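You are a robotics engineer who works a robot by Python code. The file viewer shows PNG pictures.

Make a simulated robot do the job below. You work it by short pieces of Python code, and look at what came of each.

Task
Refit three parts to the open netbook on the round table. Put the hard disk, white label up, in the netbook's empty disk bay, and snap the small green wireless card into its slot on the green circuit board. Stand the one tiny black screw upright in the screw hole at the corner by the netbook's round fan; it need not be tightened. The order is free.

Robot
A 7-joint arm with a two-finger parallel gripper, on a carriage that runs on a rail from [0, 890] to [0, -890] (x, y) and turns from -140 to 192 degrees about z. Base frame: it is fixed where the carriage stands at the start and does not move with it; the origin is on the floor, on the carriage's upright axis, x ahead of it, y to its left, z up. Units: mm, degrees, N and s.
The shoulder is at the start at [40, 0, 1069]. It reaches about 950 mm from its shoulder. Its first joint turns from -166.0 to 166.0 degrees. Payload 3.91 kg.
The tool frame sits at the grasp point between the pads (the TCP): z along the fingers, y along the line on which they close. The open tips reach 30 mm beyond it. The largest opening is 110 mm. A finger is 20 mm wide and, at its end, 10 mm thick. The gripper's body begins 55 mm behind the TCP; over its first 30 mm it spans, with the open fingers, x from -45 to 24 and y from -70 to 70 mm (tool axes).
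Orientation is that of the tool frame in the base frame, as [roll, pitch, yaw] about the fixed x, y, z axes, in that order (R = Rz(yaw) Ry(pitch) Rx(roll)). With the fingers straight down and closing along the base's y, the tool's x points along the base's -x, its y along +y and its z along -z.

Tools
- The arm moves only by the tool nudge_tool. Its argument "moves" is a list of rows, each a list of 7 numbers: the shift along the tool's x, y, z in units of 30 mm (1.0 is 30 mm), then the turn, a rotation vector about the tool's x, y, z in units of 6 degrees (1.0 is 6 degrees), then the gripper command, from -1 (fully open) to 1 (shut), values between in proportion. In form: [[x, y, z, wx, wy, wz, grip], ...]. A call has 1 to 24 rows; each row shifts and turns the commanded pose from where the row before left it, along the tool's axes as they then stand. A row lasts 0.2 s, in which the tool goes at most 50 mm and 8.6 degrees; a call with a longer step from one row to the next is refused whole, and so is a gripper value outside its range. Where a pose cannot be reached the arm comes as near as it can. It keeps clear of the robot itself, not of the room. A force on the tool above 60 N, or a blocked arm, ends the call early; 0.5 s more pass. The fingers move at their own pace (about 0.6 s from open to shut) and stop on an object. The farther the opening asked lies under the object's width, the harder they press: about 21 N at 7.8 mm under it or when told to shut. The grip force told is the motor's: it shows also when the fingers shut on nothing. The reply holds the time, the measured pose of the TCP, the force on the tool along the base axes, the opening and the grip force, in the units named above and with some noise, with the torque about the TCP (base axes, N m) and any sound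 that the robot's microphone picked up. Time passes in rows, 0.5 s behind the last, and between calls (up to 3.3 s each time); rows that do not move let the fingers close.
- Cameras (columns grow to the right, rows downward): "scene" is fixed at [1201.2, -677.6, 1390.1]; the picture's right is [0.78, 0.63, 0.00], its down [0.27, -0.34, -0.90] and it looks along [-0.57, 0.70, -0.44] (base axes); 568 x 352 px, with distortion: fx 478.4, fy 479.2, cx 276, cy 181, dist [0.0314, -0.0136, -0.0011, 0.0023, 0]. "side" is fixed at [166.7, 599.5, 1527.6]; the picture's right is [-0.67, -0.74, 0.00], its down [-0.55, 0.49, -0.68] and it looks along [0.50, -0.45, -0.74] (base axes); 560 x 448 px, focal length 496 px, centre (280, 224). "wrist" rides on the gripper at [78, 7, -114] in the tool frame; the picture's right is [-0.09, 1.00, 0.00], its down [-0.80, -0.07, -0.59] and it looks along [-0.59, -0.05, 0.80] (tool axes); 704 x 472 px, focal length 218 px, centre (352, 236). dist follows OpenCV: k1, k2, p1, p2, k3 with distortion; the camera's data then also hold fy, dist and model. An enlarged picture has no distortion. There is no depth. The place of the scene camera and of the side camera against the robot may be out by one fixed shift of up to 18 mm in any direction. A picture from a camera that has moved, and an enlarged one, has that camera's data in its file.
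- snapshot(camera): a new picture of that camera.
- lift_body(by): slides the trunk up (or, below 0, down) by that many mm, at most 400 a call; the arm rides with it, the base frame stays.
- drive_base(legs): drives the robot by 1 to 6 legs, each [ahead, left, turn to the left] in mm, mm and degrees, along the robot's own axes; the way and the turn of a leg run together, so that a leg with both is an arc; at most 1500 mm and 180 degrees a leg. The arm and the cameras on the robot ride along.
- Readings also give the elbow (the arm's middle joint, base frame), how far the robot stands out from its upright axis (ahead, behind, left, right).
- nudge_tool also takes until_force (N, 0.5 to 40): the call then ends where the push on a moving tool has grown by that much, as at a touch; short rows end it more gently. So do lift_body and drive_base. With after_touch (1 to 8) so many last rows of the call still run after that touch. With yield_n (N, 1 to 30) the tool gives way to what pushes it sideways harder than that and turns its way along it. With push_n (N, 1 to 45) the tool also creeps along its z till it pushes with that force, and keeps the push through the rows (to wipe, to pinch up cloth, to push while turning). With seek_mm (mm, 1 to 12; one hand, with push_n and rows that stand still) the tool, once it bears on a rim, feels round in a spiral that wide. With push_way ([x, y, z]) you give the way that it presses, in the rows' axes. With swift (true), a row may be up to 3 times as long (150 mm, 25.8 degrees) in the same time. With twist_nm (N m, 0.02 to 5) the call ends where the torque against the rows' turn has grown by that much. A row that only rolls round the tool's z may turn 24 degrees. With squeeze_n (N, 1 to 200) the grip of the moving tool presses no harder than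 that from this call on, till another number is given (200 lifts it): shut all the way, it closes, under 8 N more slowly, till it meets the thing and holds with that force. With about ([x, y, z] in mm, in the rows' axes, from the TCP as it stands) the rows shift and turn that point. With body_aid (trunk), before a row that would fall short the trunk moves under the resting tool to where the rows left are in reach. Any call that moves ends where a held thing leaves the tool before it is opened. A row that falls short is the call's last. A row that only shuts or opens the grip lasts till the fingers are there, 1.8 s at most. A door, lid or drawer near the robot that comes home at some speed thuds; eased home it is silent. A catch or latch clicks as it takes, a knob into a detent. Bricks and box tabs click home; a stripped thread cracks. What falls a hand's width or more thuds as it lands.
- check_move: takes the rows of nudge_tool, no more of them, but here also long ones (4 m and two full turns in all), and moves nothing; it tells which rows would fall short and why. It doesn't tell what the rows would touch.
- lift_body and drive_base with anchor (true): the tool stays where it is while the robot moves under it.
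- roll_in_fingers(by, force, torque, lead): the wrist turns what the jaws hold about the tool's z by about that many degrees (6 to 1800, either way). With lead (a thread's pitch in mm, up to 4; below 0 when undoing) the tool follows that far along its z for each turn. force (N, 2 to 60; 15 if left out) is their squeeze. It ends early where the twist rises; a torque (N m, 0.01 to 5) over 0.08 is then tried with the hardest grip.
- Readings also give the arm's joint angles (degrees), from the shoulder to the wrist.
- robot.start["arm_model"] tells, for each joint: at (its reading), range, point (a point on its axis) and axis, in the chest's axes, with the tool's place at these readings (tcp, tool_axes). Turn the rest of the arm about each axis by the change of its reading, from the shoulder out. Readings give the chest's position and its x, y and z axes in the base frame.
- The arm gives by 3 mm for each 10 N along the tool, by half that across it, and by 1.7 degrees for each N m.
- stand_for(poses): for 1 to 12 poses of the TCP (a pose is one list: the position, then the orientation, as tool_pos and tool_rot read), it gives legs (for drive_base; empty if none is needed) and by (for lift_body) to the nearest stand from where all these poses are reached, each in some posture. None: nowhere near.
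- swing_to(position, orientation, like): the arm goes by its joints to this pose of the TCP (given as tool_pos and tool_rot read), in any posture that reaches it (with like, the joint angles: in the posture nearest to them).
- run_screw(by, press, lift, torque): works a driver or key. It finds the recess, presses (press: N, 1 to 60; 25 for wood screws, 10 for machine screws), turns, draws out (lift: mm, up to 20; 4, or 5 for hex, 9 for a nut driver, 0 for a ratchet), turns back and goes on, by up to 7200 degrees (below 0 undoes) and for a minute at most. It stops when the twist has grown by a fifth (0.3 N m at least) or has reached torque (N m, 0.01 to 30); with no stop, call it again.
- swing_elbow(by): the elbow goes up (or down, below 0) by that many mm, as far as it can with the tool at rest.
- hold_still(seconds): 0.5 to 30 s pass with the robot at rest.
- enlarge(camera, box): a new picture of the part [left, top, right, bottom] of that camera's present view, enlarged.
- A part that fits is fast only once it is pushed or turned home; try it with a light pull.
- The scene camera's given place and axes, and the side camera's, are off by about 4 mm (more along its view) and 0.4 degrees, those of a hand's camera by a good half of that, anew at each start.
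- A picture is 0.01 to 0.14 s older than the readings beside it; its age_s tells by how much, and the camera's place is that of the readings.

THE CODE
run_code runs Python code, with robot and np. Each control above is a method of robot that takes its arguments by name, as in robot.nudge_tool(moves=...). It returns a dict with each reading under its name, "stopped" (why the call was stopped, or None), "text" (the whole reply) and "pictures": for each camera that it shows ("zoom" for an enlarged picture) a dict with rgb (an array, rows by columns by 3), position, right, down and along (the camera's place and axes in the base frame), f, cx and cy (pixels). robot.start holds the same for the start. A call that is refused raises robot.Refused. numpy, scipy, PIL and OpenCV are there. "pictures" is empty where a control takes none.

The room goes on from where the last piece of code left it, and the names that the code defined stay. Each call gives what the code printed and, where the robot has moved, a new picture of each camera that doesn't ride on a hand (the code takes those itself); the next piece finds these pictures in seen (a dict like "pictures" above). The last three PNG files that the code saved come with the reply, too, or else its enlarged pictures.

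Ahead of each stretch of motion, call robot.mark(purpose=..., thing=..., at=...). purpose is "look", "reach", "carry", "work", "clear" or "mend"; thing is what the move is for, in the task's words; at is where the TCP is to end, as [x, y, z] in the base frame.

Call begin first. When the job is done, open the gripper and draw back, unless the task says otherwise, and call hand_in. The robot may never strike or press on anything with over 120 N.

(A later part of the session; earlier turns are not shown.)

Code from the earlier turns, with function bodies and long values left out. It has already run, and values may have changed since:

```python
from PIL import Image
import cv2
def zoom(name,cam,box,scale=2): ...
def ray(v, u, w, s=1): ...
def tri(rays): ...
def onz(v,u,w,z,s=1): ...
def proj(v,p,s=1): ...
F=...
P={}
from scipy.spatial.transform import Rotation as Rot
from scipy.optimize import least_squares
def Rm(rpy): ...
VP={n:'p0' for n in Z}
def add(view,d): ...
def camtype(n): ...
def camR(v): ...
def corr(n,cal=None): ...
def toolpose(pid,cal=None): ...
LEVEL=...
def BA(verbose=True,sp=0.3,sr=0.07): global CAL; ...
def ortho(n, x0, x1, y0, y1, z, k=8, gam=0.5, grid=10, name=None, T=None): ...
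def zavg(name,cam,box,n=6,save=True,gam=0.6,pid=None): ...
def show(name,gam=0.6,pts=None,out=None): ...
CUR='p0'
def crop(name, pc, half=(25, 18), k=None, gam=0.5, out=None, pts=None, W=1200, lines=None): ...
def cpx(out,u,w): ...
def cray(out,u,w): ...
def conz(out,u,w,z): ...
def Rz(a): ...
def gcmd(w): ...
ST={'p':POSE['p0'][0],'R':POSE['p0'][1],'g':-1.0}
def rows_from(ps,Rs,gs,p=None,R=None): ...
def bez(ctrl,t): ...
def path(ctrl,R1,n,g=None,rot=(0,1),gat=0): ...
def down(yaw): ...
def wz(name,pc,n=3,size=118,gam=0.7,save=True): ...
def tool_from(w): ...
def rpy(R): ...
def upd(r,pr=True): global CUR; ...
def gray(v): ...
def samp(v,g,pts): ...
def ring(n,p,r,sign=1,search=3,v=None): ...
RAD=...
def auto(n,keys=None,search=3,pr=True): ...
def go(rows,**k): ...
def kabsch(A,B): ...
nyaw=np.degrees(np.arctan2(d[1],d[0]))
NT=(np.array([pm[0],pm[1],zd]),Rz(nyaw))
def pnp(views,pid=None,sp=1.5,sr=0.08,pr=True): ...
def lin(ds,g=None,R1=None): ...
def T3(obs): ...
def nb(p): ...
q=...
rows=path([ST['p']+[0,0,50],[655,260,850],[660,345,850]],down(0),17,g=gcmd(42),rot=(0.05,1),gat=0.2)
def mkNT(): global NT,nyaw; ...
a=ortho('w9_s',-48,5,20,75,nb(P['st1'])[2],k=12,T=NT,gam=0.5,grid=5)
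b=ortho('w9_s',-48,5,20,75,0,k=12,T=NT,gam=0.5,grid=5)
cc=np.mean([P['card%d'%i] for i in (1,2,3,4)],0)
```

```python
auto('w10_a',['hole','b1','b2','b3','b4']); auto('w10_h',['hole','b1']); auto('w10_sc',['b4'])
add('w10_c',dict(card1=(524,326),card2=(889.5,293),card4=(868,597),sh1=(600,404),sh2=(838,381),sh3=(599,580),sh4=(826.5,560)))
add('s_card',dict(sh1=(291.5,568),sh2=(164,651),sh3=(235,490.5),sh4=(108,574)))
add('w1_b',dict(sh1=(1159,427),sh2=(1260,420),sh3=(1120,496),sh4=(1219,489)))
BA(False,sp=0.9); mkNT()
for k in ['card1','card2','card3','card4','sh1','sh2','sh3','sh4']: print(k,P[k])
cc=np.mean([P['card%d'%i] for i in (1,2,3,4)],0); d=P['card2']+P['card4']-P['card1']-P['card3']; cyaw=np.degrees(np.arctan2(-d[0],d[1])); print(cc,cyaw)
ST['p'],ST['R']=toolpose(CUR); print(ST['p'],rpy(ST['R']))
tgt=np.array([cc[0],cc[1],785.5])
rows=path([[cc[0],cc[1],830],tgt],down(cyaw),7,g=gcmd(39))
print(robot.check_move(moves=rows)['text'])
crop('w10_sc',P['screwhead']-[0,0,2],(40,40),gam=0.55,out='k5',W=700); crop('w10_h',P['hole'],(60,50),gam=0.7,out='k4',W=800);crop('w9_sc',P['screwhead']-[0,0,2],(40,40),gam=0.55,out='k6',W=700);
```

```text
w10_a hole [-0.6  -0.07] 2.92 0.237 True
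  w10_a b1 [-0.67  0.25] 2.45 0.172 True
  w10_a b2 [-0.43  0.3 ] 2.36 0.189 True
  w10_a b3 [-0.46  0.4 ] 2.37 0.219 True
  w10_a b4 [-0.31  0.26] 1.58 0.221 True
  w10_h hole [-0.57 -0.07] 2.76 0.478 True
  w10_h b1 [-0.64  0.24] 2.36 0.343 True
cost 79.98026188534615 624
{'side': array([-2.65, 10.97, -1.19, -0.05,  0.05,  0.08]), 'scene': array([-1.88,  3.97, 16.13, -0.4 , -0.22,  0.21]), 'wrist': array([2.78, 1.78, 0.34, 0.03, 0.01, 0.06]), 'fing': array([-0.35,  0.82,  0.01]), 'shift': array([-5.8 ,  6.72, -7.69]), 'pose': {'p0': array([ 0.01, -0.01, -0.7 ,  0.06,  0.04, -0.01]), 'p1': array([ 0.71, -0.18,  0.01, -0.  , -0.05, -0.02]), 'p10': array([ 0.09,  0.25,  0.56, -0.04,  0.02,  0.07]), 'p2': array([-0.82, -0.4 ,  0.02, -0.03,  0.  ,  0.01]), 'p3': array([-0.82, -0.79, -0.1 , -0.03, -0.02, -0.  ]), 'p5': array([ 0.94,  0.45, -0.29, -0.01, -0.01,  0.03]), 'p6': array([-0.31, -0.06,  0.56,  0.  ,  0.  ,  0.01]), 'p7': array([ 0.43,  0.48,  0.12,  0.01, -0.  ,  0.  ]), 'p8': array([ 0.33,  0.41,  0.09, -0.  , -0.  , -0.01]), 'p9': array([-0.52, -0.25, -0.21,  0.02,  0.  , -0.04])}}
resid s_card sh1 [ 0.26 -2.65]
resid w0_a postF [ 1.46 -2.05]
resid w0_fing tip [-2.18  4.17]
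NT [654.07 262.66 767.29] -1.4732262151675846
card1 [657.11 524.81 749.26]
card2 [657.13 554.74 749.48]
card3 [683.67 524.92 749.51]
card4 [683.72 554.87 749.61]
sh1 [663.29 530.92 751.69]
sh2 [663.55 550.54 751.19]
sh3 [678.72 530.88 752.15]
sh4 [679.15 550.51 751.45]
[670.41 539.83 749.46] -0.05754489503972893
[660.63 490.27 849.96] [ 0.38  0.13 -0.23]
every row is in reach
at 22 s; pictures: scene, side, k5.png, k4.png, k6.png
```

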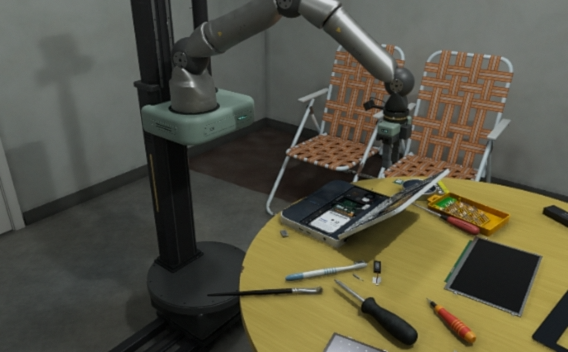

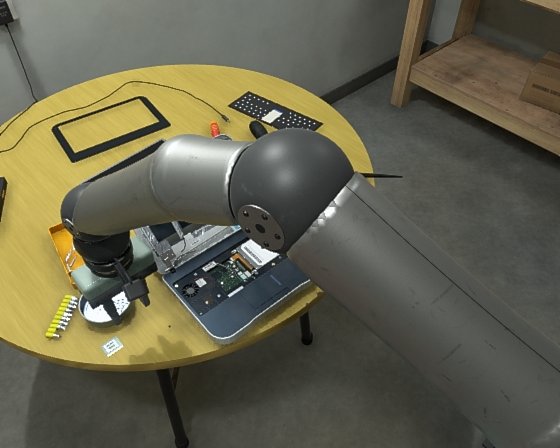

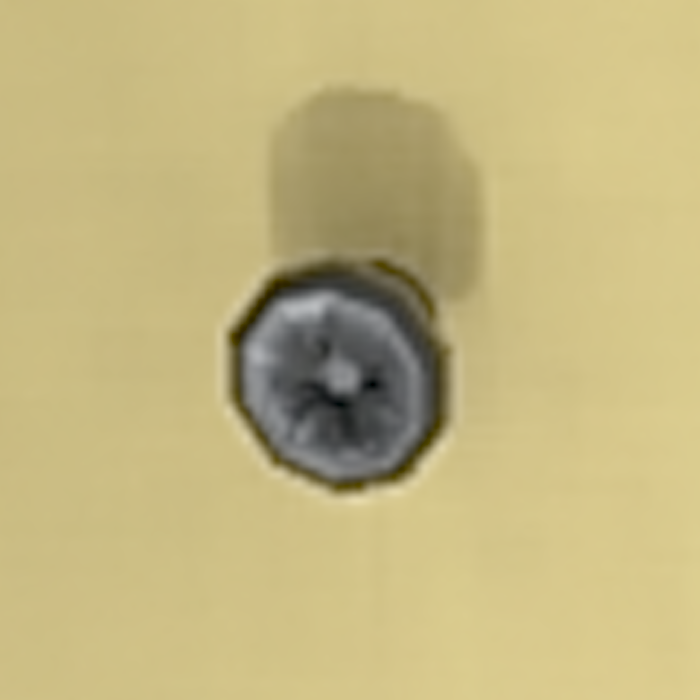

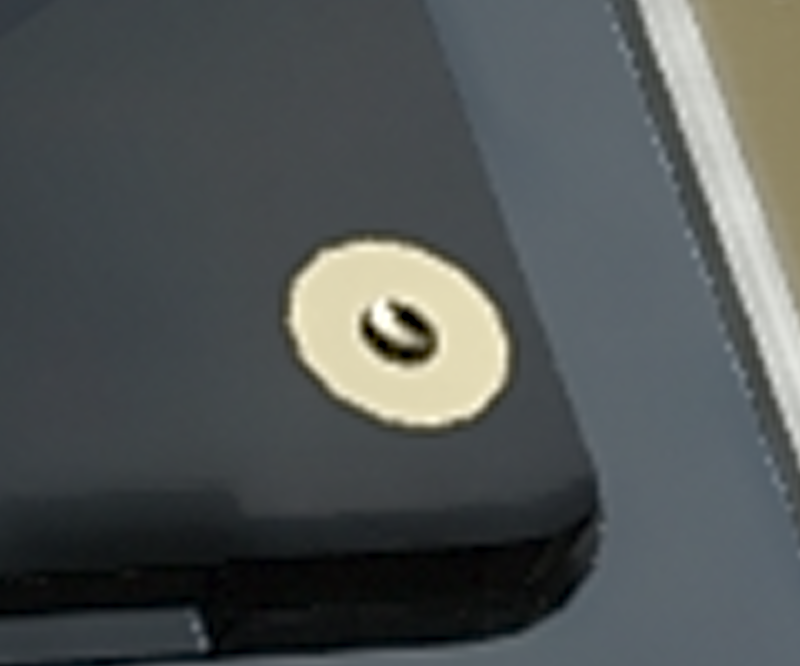

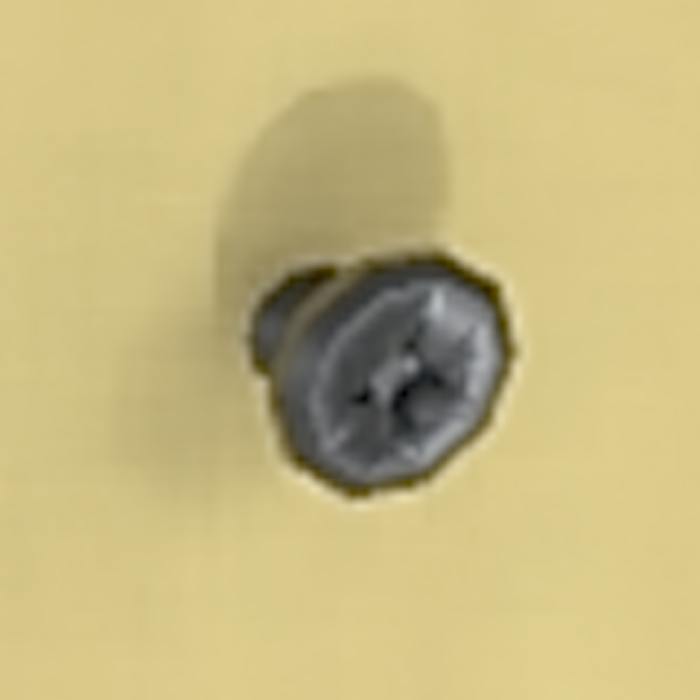

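```python
robot.mark(purpose='reach',thing='wireless card',at=[670.4,539.8,779])
tgt=np.array([cc[0],cc[1],783.5])
go(path([[cc[0],cc[1],830],tgt],down(cyaw),8,g=gcmd(38)))
zavg('w11_c','wrist',[278,160,414,251],n=3,gam=0.8); zavg('s11_g','side',[65,300,160,376],n=3,gam=0.7); zavg('c11_g','scene',[350,145,445,204],n=3,gam=0.6);zavg('w11_a','wrist',[0,130,200,264],n=3,save=False);
```

```text
p11 clock: 23.5 | tool_pos: [669.3, 540.8, 782.7] | tool_rot: [-179.9, 0.1, 179.8] | wrist_force: [0.4, -0.4, 0.5] | wrist_torque: [-0.04, -0.03, -0.04] | grip_width: 38.2 | grasp_force: 0.1 | joint angles: [-19.6, 66.2, -0.3, 63.1, 0.2, 50.6, 19.2] | joints allow a turn about the tool's z of: [180.0, -220.0] | trunk travel left (down, up): [-514.0, 76.0]
  from cam [671.63 540.31 782.04] [-0.04 -0.03 -0.22] stopped: None
at 24 s; pictures: scene, side, w11_c.png, s11_g.png, c11_g.png
```

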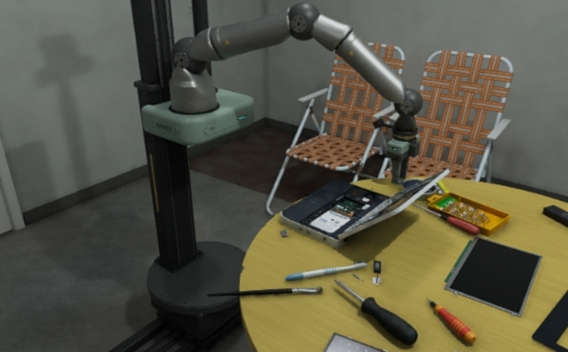

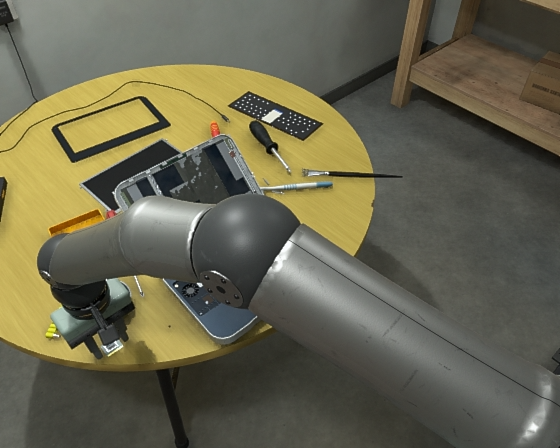

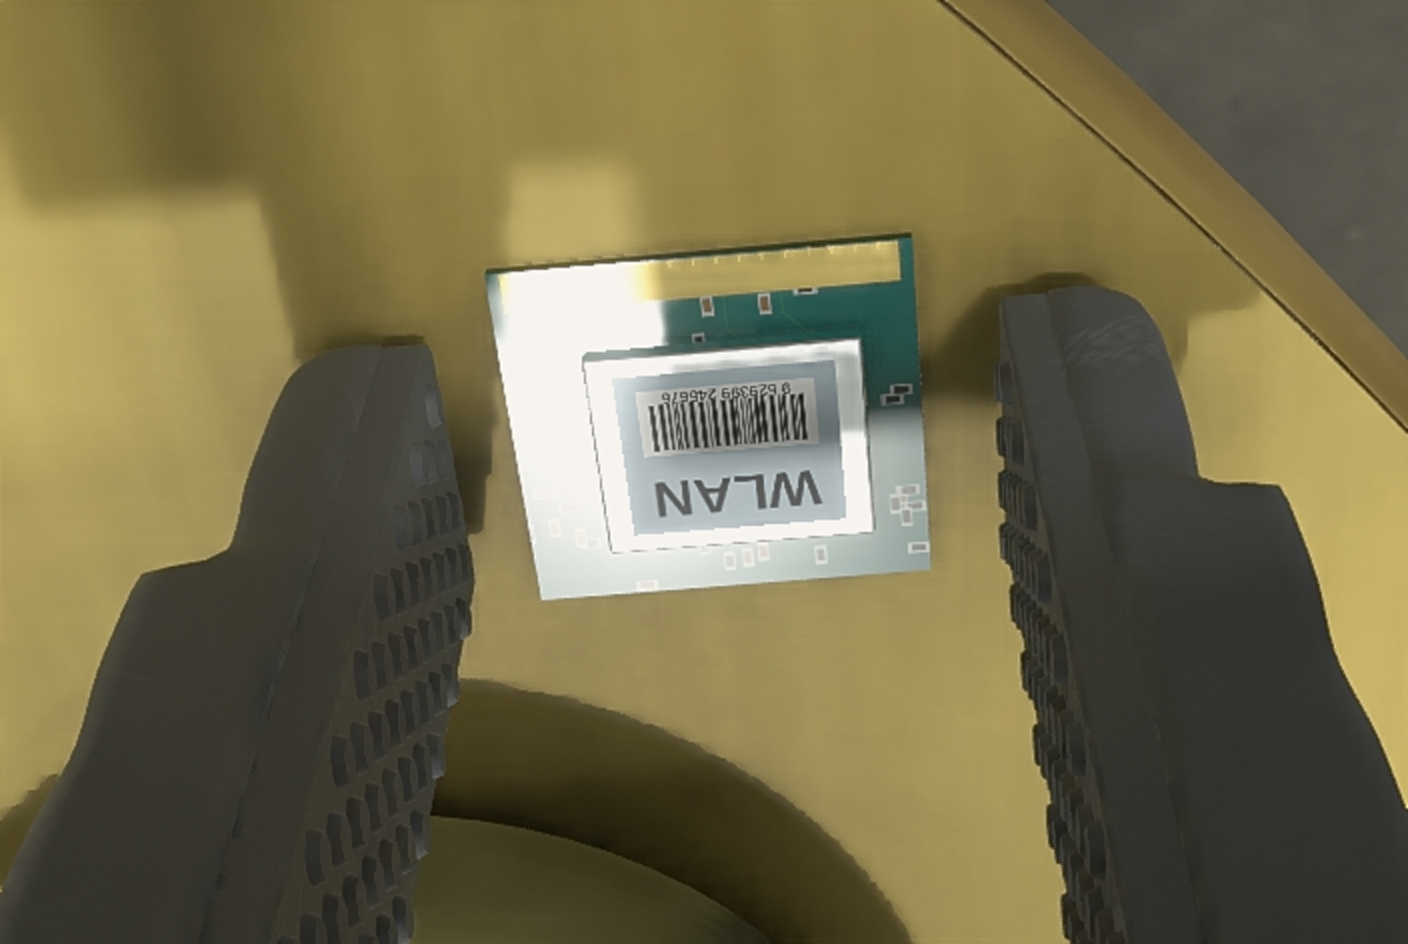

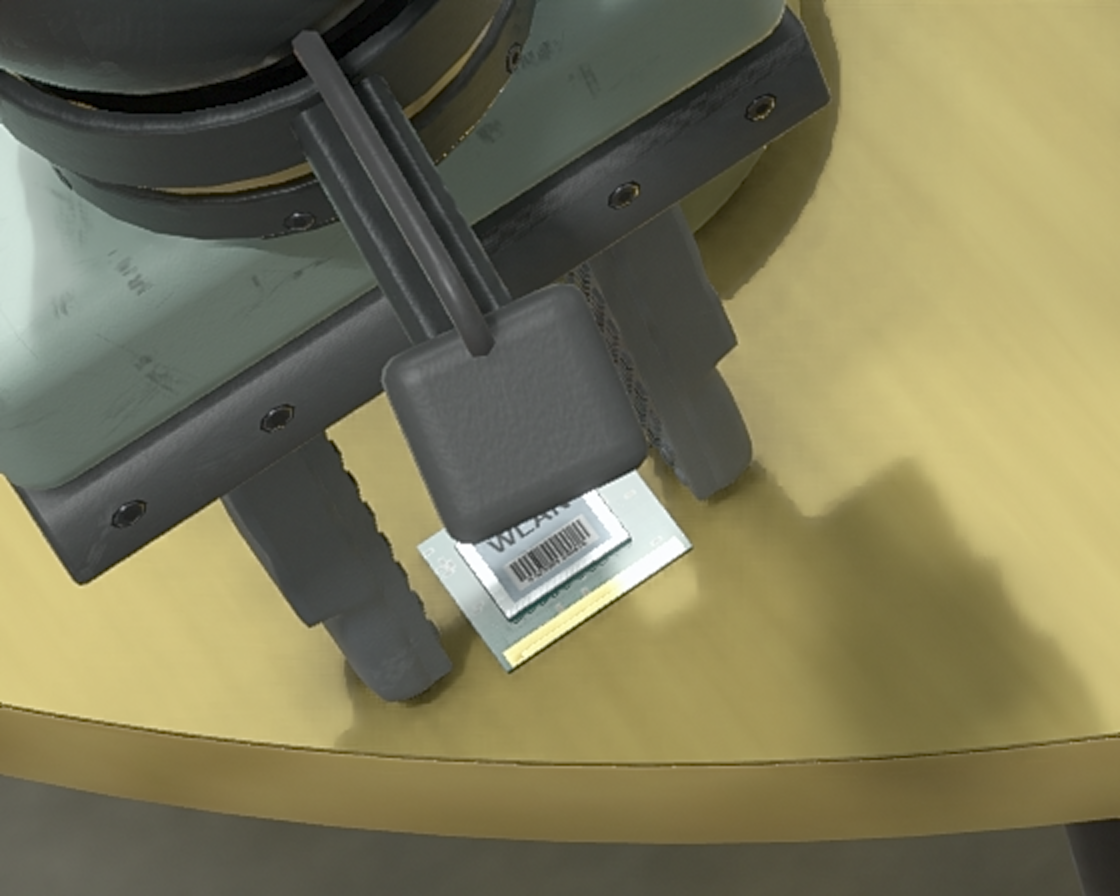

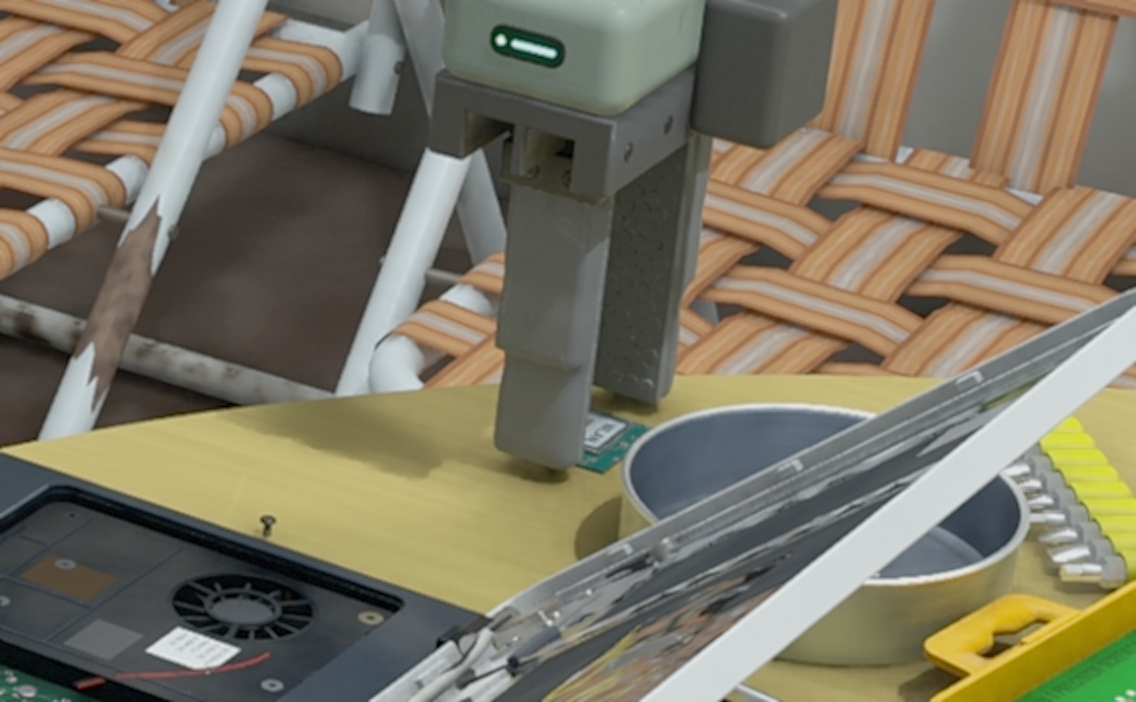

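```python
add('w11_c',dict(card1=(485,275),card2=(913,238.5),card3=(541,600),card4=(931,569.5),sh1=(583,361),sh2=(859.5,339),sh3=(611,553),sh4=(873,532)))
add('s11_g',dict(sh1=(630,538),sh2=(510,617)))
F['sh1']=[o for o in F['sh1'] if o[0] not in ('w1_b',)]; F['sh3']=[o for o in F['sh3'] if o[0] not in ('w1_b',)]
LEVEL.append(['sh1','sh2','sh3','sh4'])
auto('w11_a',['b1','b2','b3'])
BA(False,sp=0.9); mkNT()
for k in ['card1','card2','card3','card4','sh1','sh2','sh3','sh4']: print(k,P[k])
cc=np.mean([P['card%d'%i] for i in (1,2,3,4)],0); d=P['card2']+P['card4']-P['card1']-P['card3']; cyaw=np.degrees(np.arctan2(-d[0],d[1])); print(cc,cyaw)
ST['p'],ST['R']=toolpose(CUR); print(ST['p'],rpy(ST['R']))
dy=cc[1]-ST['p'][1]
ds=[[0,dy/2,-0.8]]*2+[[0,0,-0.4]]*11
go(lin(ds),until_force=2.5)
zavg('w12_c','wrist',[278,160,414,251],n=3,gam=0.8);zavg('w12_a','wrist',[0,130,200,264],n=3,save=False);
```

```text
w11_a b1 [0.66 1.67] 2.34 0.204 True
  w11_a b2 [1.27 1.37] 2.31 0.263 True
  w11_a b3 [1.27 1.62] 2.34 0.31 True
cost 83.51774303051371 656
{'side': array([-3.19, 11.18, -1.04, -0.04,  0.08,  0.09]), 'scene': array([-2.16,  4.15, 16.  , -0.4 , -0.2 ,  0.22]), 'wrist': array([ 2.87,  1.8 ,  0.24,  0.04, -0.02,  0.07]), 'fing': array([-0.35,  0.85,  0.01]), 'shift': array([-5.75,  6.83, -7.9 ]), 'pose': {'p0': array([-0.04,  0.01, -0.74,  0.07,  0.04, -0.02]), 'p1': array([ 0.77, -0.11,  0.03,  0.01, -0.05, -0.02]), 'p10': array([ 0.41,  0.14,  0.37, -0.02,  0.02,  0.07]), 'p11': array([-1.19,  0.18,  0.79, -0.06,  0.01, -0.  ]), 'p2': array([-0.76, -0.47, -0.03, -0.02,  0.  ,  0.01]), 'p3': array([-0.76, -0.86, -0.16, -0.02, -0.01,  0.  ]), 'p5': array([ 1.06,  0.45, -0.38, -0.01, -0.01,  0.03]), 'p6': array([-0.19, -0.06,  0.48,  0.  ,  0.  ,  0.01]), 'p7': array([ 0.55,  0.48,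  0.04,  0.01, -0.  ,  0.  ]), 'p8': array([ 0.45,  0.4 ,  0.01, -0.  , -0.  , -0.01]), 'p9': array([-0.31, -0.28, -0.32,  0.02, -0.  , -0.04])}}
resid w0_a postF [ 1.45 -2.05]
resid w0_fing tip [-2.14  4.05]
NT [654.2  262.62 767.27] -1.5059935903470638
card1 [657.36 524.71 749.29]
card2 [657.38 554.68 749.48]
card3 [683.94 524.7  749.6 ]
card4 [683.95 554.7  749.67]
sh1 [663.72 530.87 751.1 ]
sh2 [663.79 550.46 751.16]
sh3 [679.44 530.8  751.18]
sh4 [679.46 550.46 751.21]
[670.66 539.7  749.51] -0.02548443370630235
[670.44 540.49 782.84] [-0.09 -0.02 -0.22]
p12 clock: 26.7 | tool_pos: [670.1, 539.7, 780.1] | tool_rot: [-180.0, 0.1, 179.8] | wrist_force: [-0.1, 0.7, 0.7] | wrist_torque: [-0.01, -0.05, 0.05] | grip_width: 38.2 | grasp_force: 0.1 | joint angles: [-19.4, 66.5, -0.3, 63.2, 0.2, 50.2, 19.0] | joints allow a turn about the tool's z of: [180.0, -220.0] | trunk travel left (down, up): [-514.0, 76.0] | stopped in row 13: the force on the tool changed by as much as was asked; the commanded pose now lies on the row's line, as far along as the tool got
  from cam [670.7  539.25 779.26] [-0.   -0.12 -0.24] stopped: stopped in row 13: the force on the tool changed by as much as was asked; the commanded pose now lies on the row's line, as far along as the tool got
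at 27 s; pictures: scene, side, w12_c.png
```

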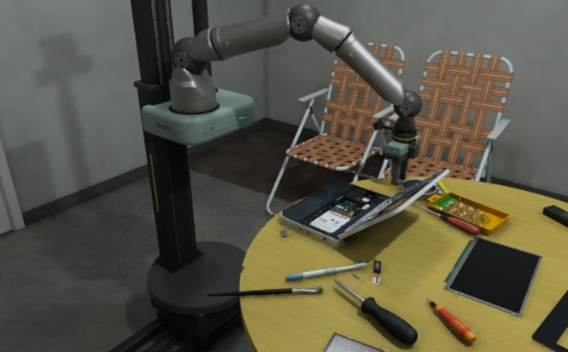

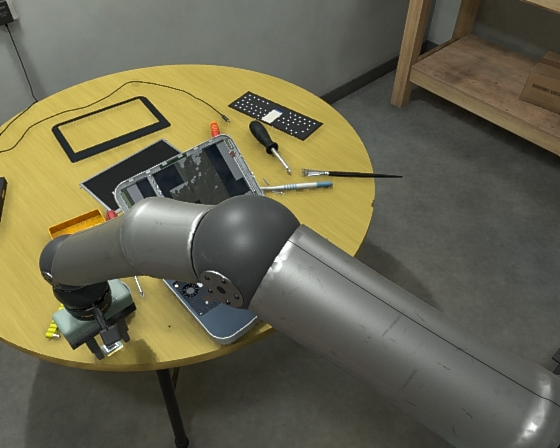

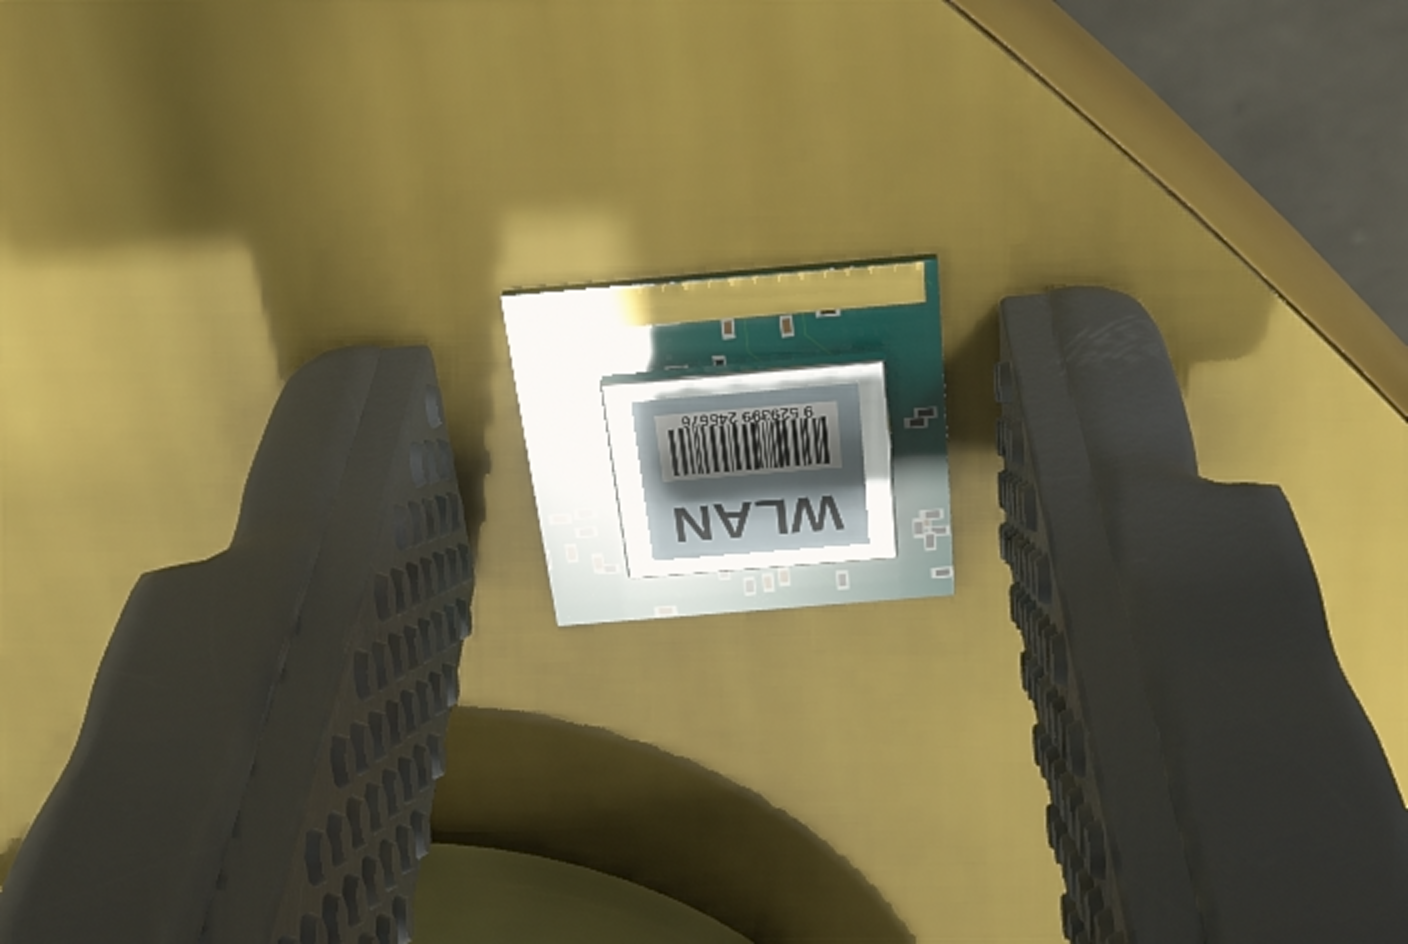

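```python
def track(n0,n1,keys,r=1.6,search=2.5,Pts=None,pr=True):
    # match plane patches round points between two views; returns px in n1
    out={}
    for k in keys:
        p=(Pts or P)[k]; kk=16
        if Pts is None:
            ob=[o for o in F[k] if o[0]==n0]
            if ob: p=onz(corr(n0),ob[0][1],ob[0][2],p[2],2)
        a=ortho(n0,p[0]-r,p[0]+r,p[1]-r,p[1]+r,p[2],k=kk,grid=0,gam=0.7); b=ortho(n1,p[0]-r-search,p[0]+r+search,p[1]-r-search,p[1]+r+search,p[2],k=kk,grid=0,gam=0.7)
        m=cv2.matchTemplate(b,a,cv2.TM_CCOEFF_NORMED); _,q,_,(j,i)=cv2.minMaxLoc(m)
        if not(0<i<m.shape[0]-1 and 0<j<m.shape[1]-1): continue
        di=0.5*(m[i-1,j]-m[i+1,j])/(m[i-1,j]-2*m[i,j]+m[i+1,j]); dj=0.5*(m[i,j-1]-m[i,j+1])/(m[i,j-1]-2*m[i,j]+m[i,j+1])
        d=np.array([search-(i+di)/kk,search-(j+dj)/kk,0])
        if pr: print('  track',k,d[:2],round(q,2))
        if q>0.8: out[k]=tuple(proj(corr(n1),p+d,2))
    return out
add('w12_c',track('w11_c','w12_c',['card2','card3','card4','sh1','sh2','sh3','sh4']))
auto('w12_a',['b1','b2','b3']); p,R=pnp(['w12_c','w12_a']); print(R.T@(cc-p))
zavg('c12_g','scene',[350,145,445,204],n=10,save=False)
def tipbox(p,R,w):
    return [[p+R@np.array([sx*10,sy*(w/2+t),30]) for sx,t in [(1,0),(-1,0),(-1,10),(1,10),(1,0)]] for sy in (1,-1)]
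crop('c12_g',cc,(60,40),gam=0.6,out='k1',lines=tipbox(p,R,38.2)); crop('w12_c',cc,(270,150),gam=0.6,out='k2',lines=tipbox(p,R,38.2));
```

```text
track card2 [0.46 0.37] 0.97
  track card3 [0.5  0.31] 1.0
  track card4 [0.55 0.37] 0.98
  track sh1 [0.46 0.32] 0.95
  track sh2 [0.48 0.32] 0.99
  track sh3 [0.54 0.31] 0.86
  track sh4 [0.57 0.31] 0.97
  w12_a b1 [0.35 0.26] 2.37 0.205 True
  w12_a b2 [0.28 0.39] 2.34 0.266 True
  w12_a b3 [0.32 0.42] 2.36 0.298 True
pnp p12 10 pts rms 0.4 corr [-0.26 -0.29 -0.34 -0.1   0.09 -0.01] -> [670.43 538.96 778.92] [-0.1  -0.02 -0.25] sd [0.07 0.03 0.12]
[-0.21  0.79 29.4 ]
at 27 s; pictures: k1.png, k2.png
```

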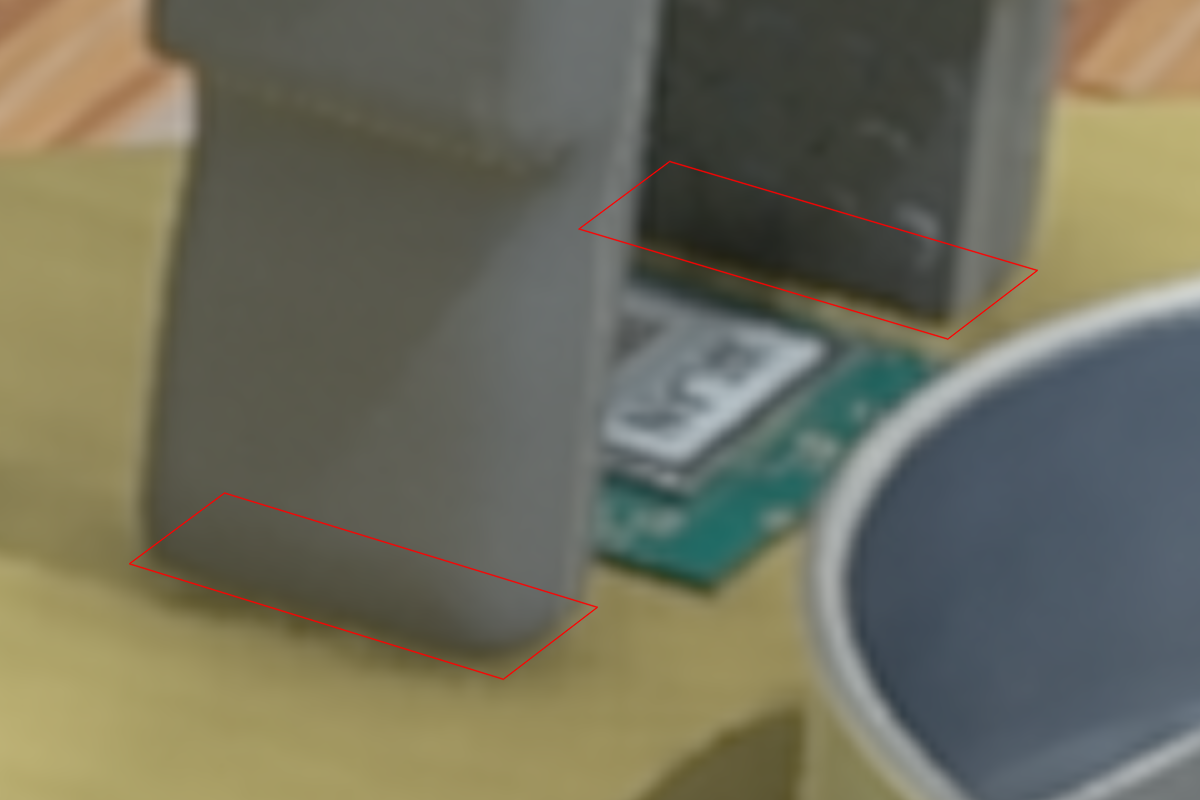

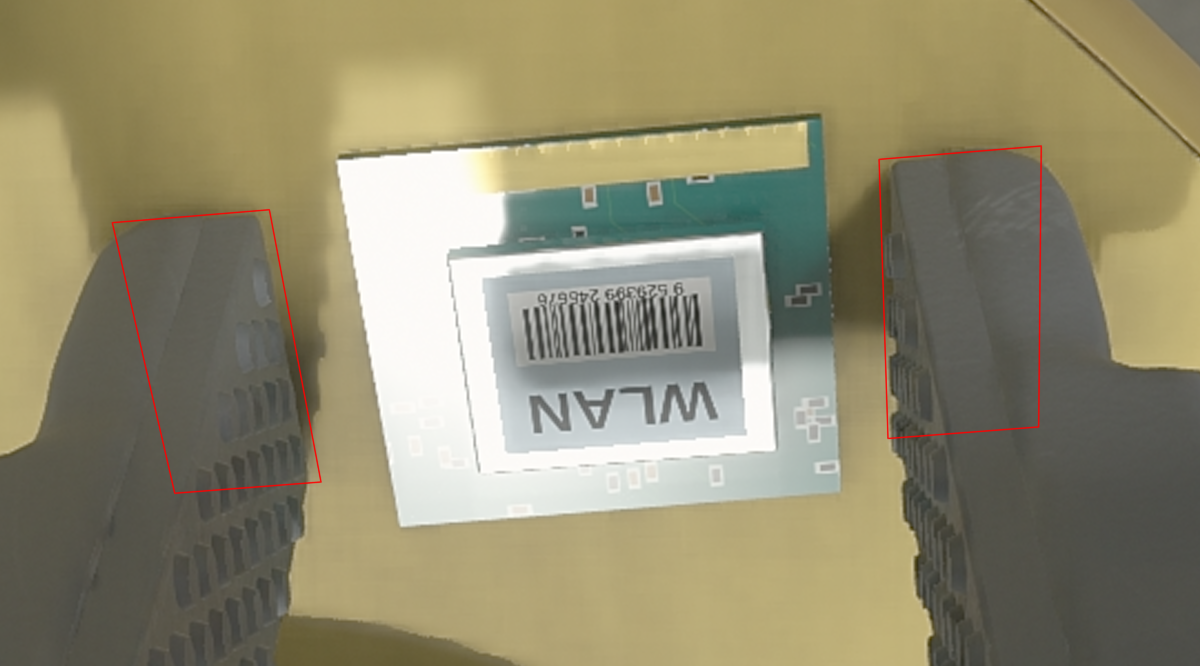

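```python
r=go([[0,0,0.3/30,0,0,0,ST['g']],[0,0,0,0,0,0,1.0],[0,0,0,0,0,0,1.0]],squeeze_n=9)
zavg('w13_c','wrist',[278,160,414,251],n=3,gam=0.8);zavg('w13_a','wrist',[0,130,200,264],n=3,save=False);
```

```text
p13 clock: 27.8 | tool_pos: [670.4, 539.2, 780.2] | tool_rot: [-180.0, 0.1, 179.8] | wrist_force: [-0.2, -0.4, -0.8] | mean force: [-0.25, 0.3, 0.4] | wrist_torque: [-0.03, 0.03, 0.01] | grip_width: 29.5 | grasp_force: 8.3 | joint angles: [-19.3, 66.6, -0.3, 63.1, 0.2, 50.2, 19.0] | joints allow a turn about the tool's z of: [180.0, -220.0] | trunk travel left (down, up): [-514.0, 76.0]
  from cam [670.19 538.3  780.19] [-0.09 -0.06 -0.22] stopped: None
at 28 s; pictures: scene, side, w13_c.png
```

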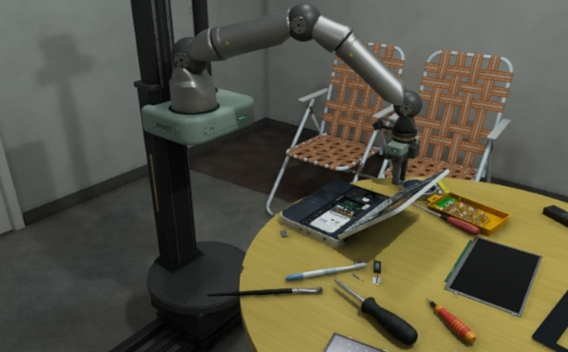

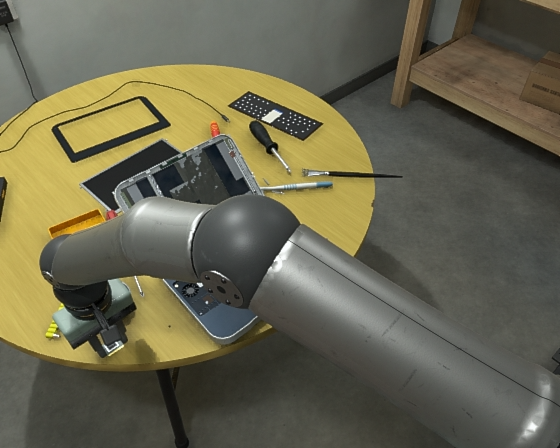

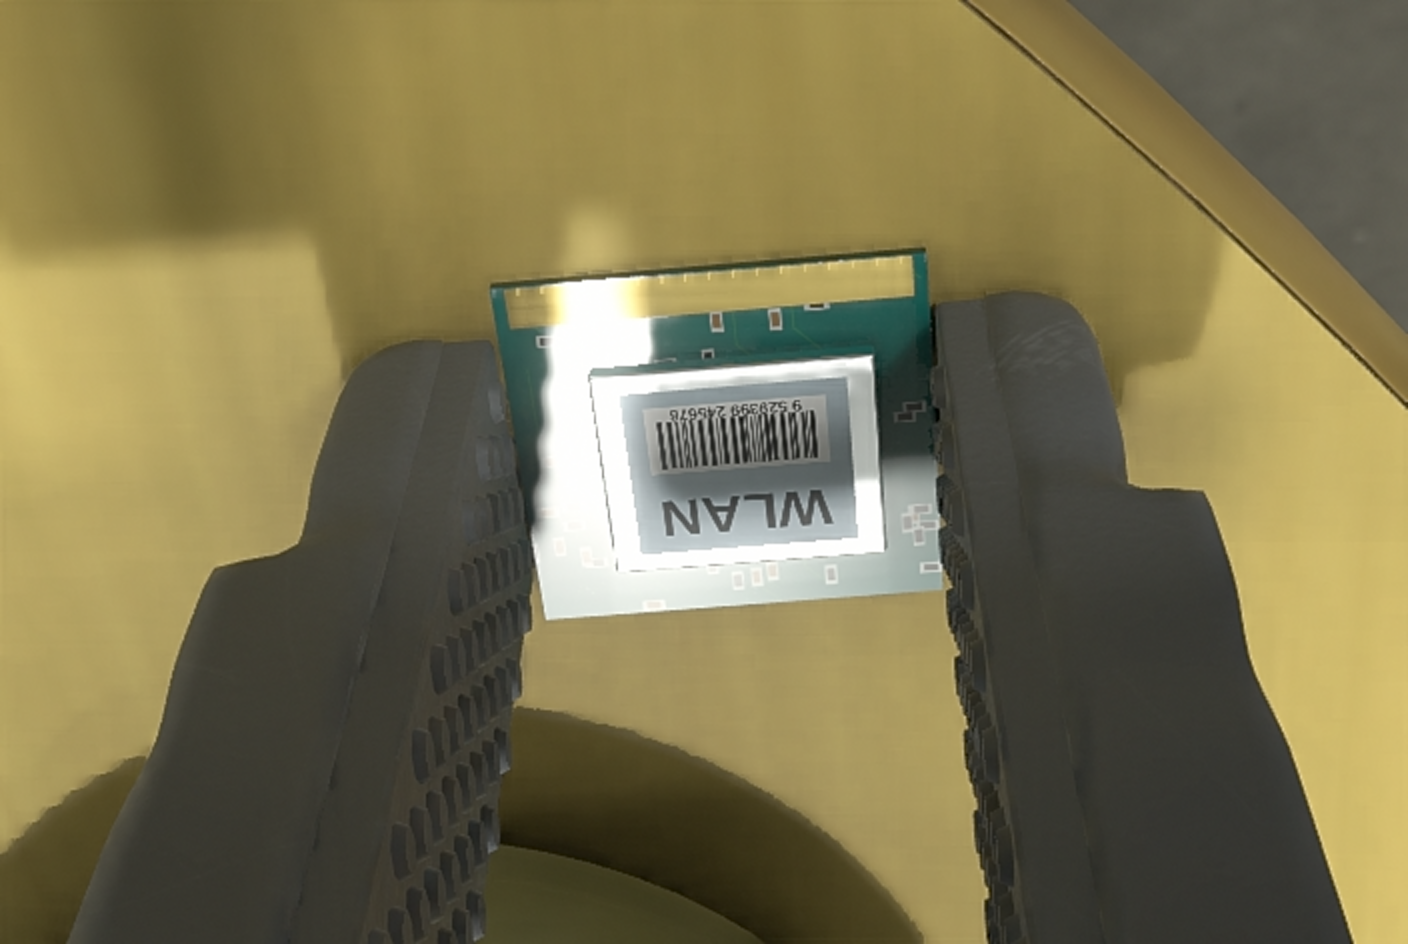

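```python
auto('w13_a',['b1','b2','b3']); p,R=pnp(['w13_a']); print(R.T@(cc-p))
CK=['card1','card2','card3','card4','sh1','sh2','sh3','sh4']
CM={k:Rz(-cyaw)@(P[k]-cc) for k in CK}
def toolcam(n):
    v=corr(n); p,R=toolpose(VP[n]); w=dict(v)
    w['position']=R.T@(v['position']-p)
    for a in ('right','down','along'): w[a]=R.T@v[a]
    return w
def fitobj(obs,M,t0,R0,stilt=2.0):
    # obs: list of (camera, key, u, w)
    def res(x):
        Rr=Rot.from_rotvec(np.radians(x[3:])).as_matrix()@R0
        return np.concatenate([(proj(v,t0+x[:3]+Rr@M[k],2)-[u,w])/0.6 for v,k,u,w in obs]+[x[3:5]/stilt])
    s=least_squares(res,np.zeros(6),loss='soft_l1',f_scale=2)
    print('obj',t0+s.x[:3],s.x[3:],'rms',np.sqrt((s.fun**2).mean())*0.6,'sd',np.sqrt(np.diag(np.linalg.inv(s.jac.T@s.jac))))
    return t0+s.x[:3],Rot.from_rotvec(np.radians(s.x[3:])).as_matrix()@R0
o13=track('w11_c','w13_c',CK)
CT=fitobj([(toolcam('w13_c'),k,*o13[k]) for k in o13],CM,np.array([0,0,29.4]),down(0).T,0.1)
o12=track('w11_c','w12_c',CK,pr=False)
fitobj([(toolcam('w12_c'),k,*o12[k]) for k in o12],CM,np.array([0,0,29.4]),down(0).T,0.1)
zavg('c13_g','scene',[350,145,445,204],n=10,save=False)
crop('c13_g',cc,(60,40),gam=0.6,out='k1',lines=tipbox(p,R,29.5));
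```

```text
w13_a b1 [ 0.4  -1.99] 2.39 0.204 True
  w13_a b2 [-0.22 -1.72] 2.36 0.272 True
  w13_a b3 [-0.25 -1.98] 2.37 0.301 True
pnp p13 3 pts rms 0.06 corr [ 0.44  0.07 -1.13  0.02  0.01  0.02] -> [670.63 538.38 779.06] [-0.07 -0.05 -0.2 ] sd [0.18 0.2  0.29]
[ 0.    1.36 29.55]
  track card1 [-0.37  2.24] 0.83
  track card2 [-0.25 -1.32] 0.98
  track card3 [-0.31 -1.35] 0.86
  track card4 [-0.42 -1.34] 0.54
  track sh1 [-0.35 -1.32] 0.95
  track sh2 [-0.28 -1.3 ] 0.99
  track sh4 [-0.23 -1.38] 0.99
obj [ 0.34  0.05 29.56] [ 0.01 -0.1   0.23] rms 13.382481339845002 sd [0.12 0.02 0.24 0.1  0.11 0.09]
obj [-0.01  0.79 29.02] [ 0.03  0.04 -0.21] rms 1.7917373091096571 sd [0.1  0.02 0.18 0.09 0.1  0.07]
at 28 s; pictures: k1.png
```

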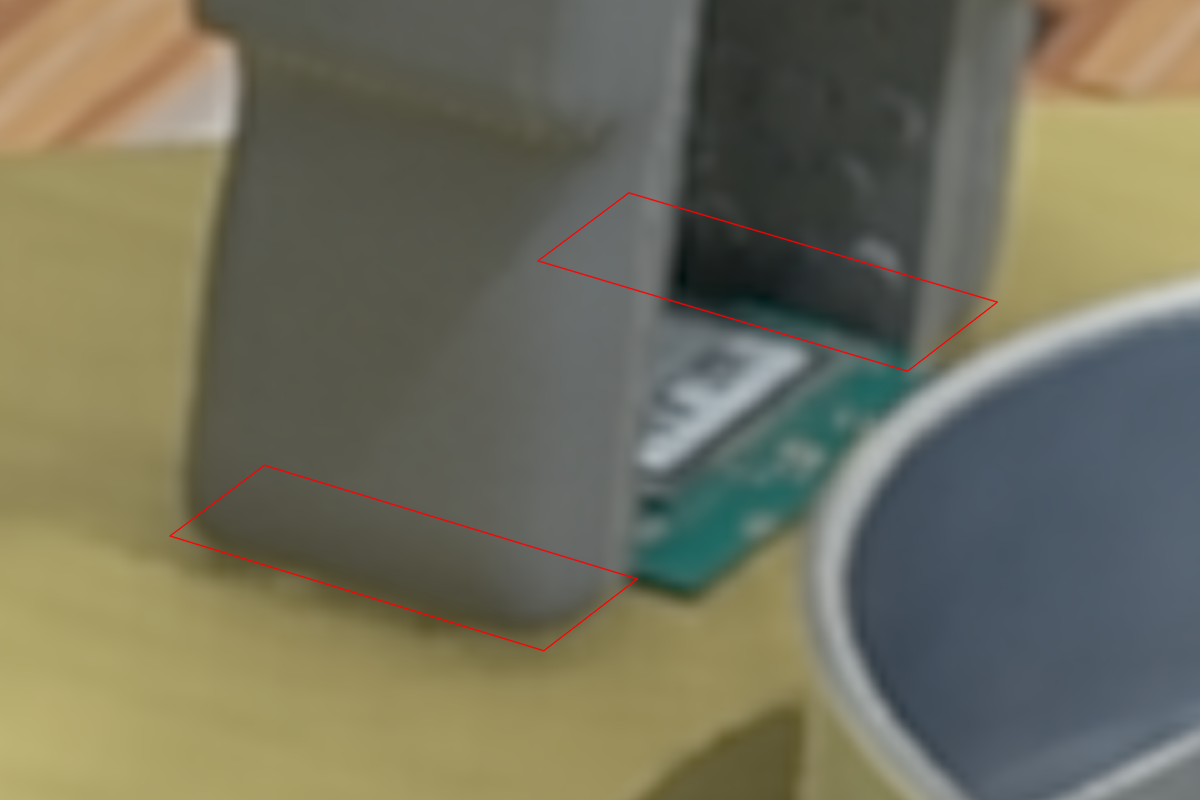

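```python
def wb(q): return NT[0]+NT[1]@np.array(q,float)
for k in ['st1','st2','lg1','lg2','bk1','hole']: print(k,nb(P[k]))
sy=np.mean([nb(P[k])[1] for k in ['st1','st2','lg1','lg2']]); sx=np.mean([nb(P[k])[0] for k in ['lg1','lg2']])-4+13.35+0.4
print(sx,sy)
Rt=down(nyaw-0.1)
tgt=wb([sx,sy,0])-Rt@CT[0]; tgt[2]=803.5
robot.mark(purpose='carry',thing='wireless card',at=[round(tgt[0],1),round(tgt[1],1),798])
rows=path([ST['p']+[0,0,55],[675,500,845],tgt+[0,0,45],tgt],Rt,18); print(tgt)
go(rows)
zavg('w14_c','wrist',[278,150,414,241],n=3,gam=0.7);zavg('w14_a','wrist',[220,120,500,308],n=3,gam=0.6); zavg('c14_g','scene',[295,175,390,234],n=8,gam=0.6)
auto('w14_a',['hole','b1','b2','b3','b4','b5','b6','b7']); p,R=pnp(['w14_a']); print(nb(p+R@CT[0]))
```

```text
st1 [-13.52  58.92  -5.57]
st2 [-13.47  34.91  -5.46]
lg1 [-34.6   62.89  -5.88]
lg2 [-34.39  30.87  -5.69]
bk1 [-38.62  62.81  -2.79]
hole [ 32.68 129.07   0.06]
-24.744614526458392 46.898661633682096
[631.03 310.09 803.5 ]
p14 clock: 31.9 | tool_pos: [631.2, 311.3, 803.1] | tool_rot: [180.0, 0.2, 178.8] | wrist_force: [-0.1, 0.3, -0.1] | wrist_torque: [-0.01, -0.01, -0.01] | grip_width: 29.5 | grasp_force: 8.1 | joint angles: [1.2, 54.2, 0.3, 86.0, -0.3, 39.5, 0.1] | joints allow a turn about the tool's z of: [210.0, -210.0] | trunk travel left (down, up): [-514.0, 76.0]
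  from cam [632.02 310.04 802.46] [ 0.07 -0.2  -1.3 ] stopped: None
  w14_a hole [-0.07 -0.53] 2.55 0.084 False
  w14_a b1 [0.57 0.31] 2.45 -0.001 False
  w14_a b2 [ 0.54 -0.33] 2.37 0.327 True
  w14_a b3 [ 0.55 -0.22] 2.39 0.385 True
  w14_a b4 [ 0.62 -0.36] 1.58 0.299 True
  w14_a b5 [ 0.51 -0.07] 2.38 0.303 True
  w14_a b6 [ 0.52 -0.03] 1.61 0.326 True
  w14_a b7 [ 0.46 -0.  ] 2.8 0.286 True
pnp p14 6 pts rms 0.15 corr [-0.66  0.19  0.33  0.02  0.    0.05] -> [631.36 310.24 802.79] [ 0.08 -0.2  -1.25] sd [0.07 0.07 0.09]
[-24.33  47.1    5.96]
at 32 s; pictures: scene, side, w14_c.png, w14_a.png, c14_g.png
```

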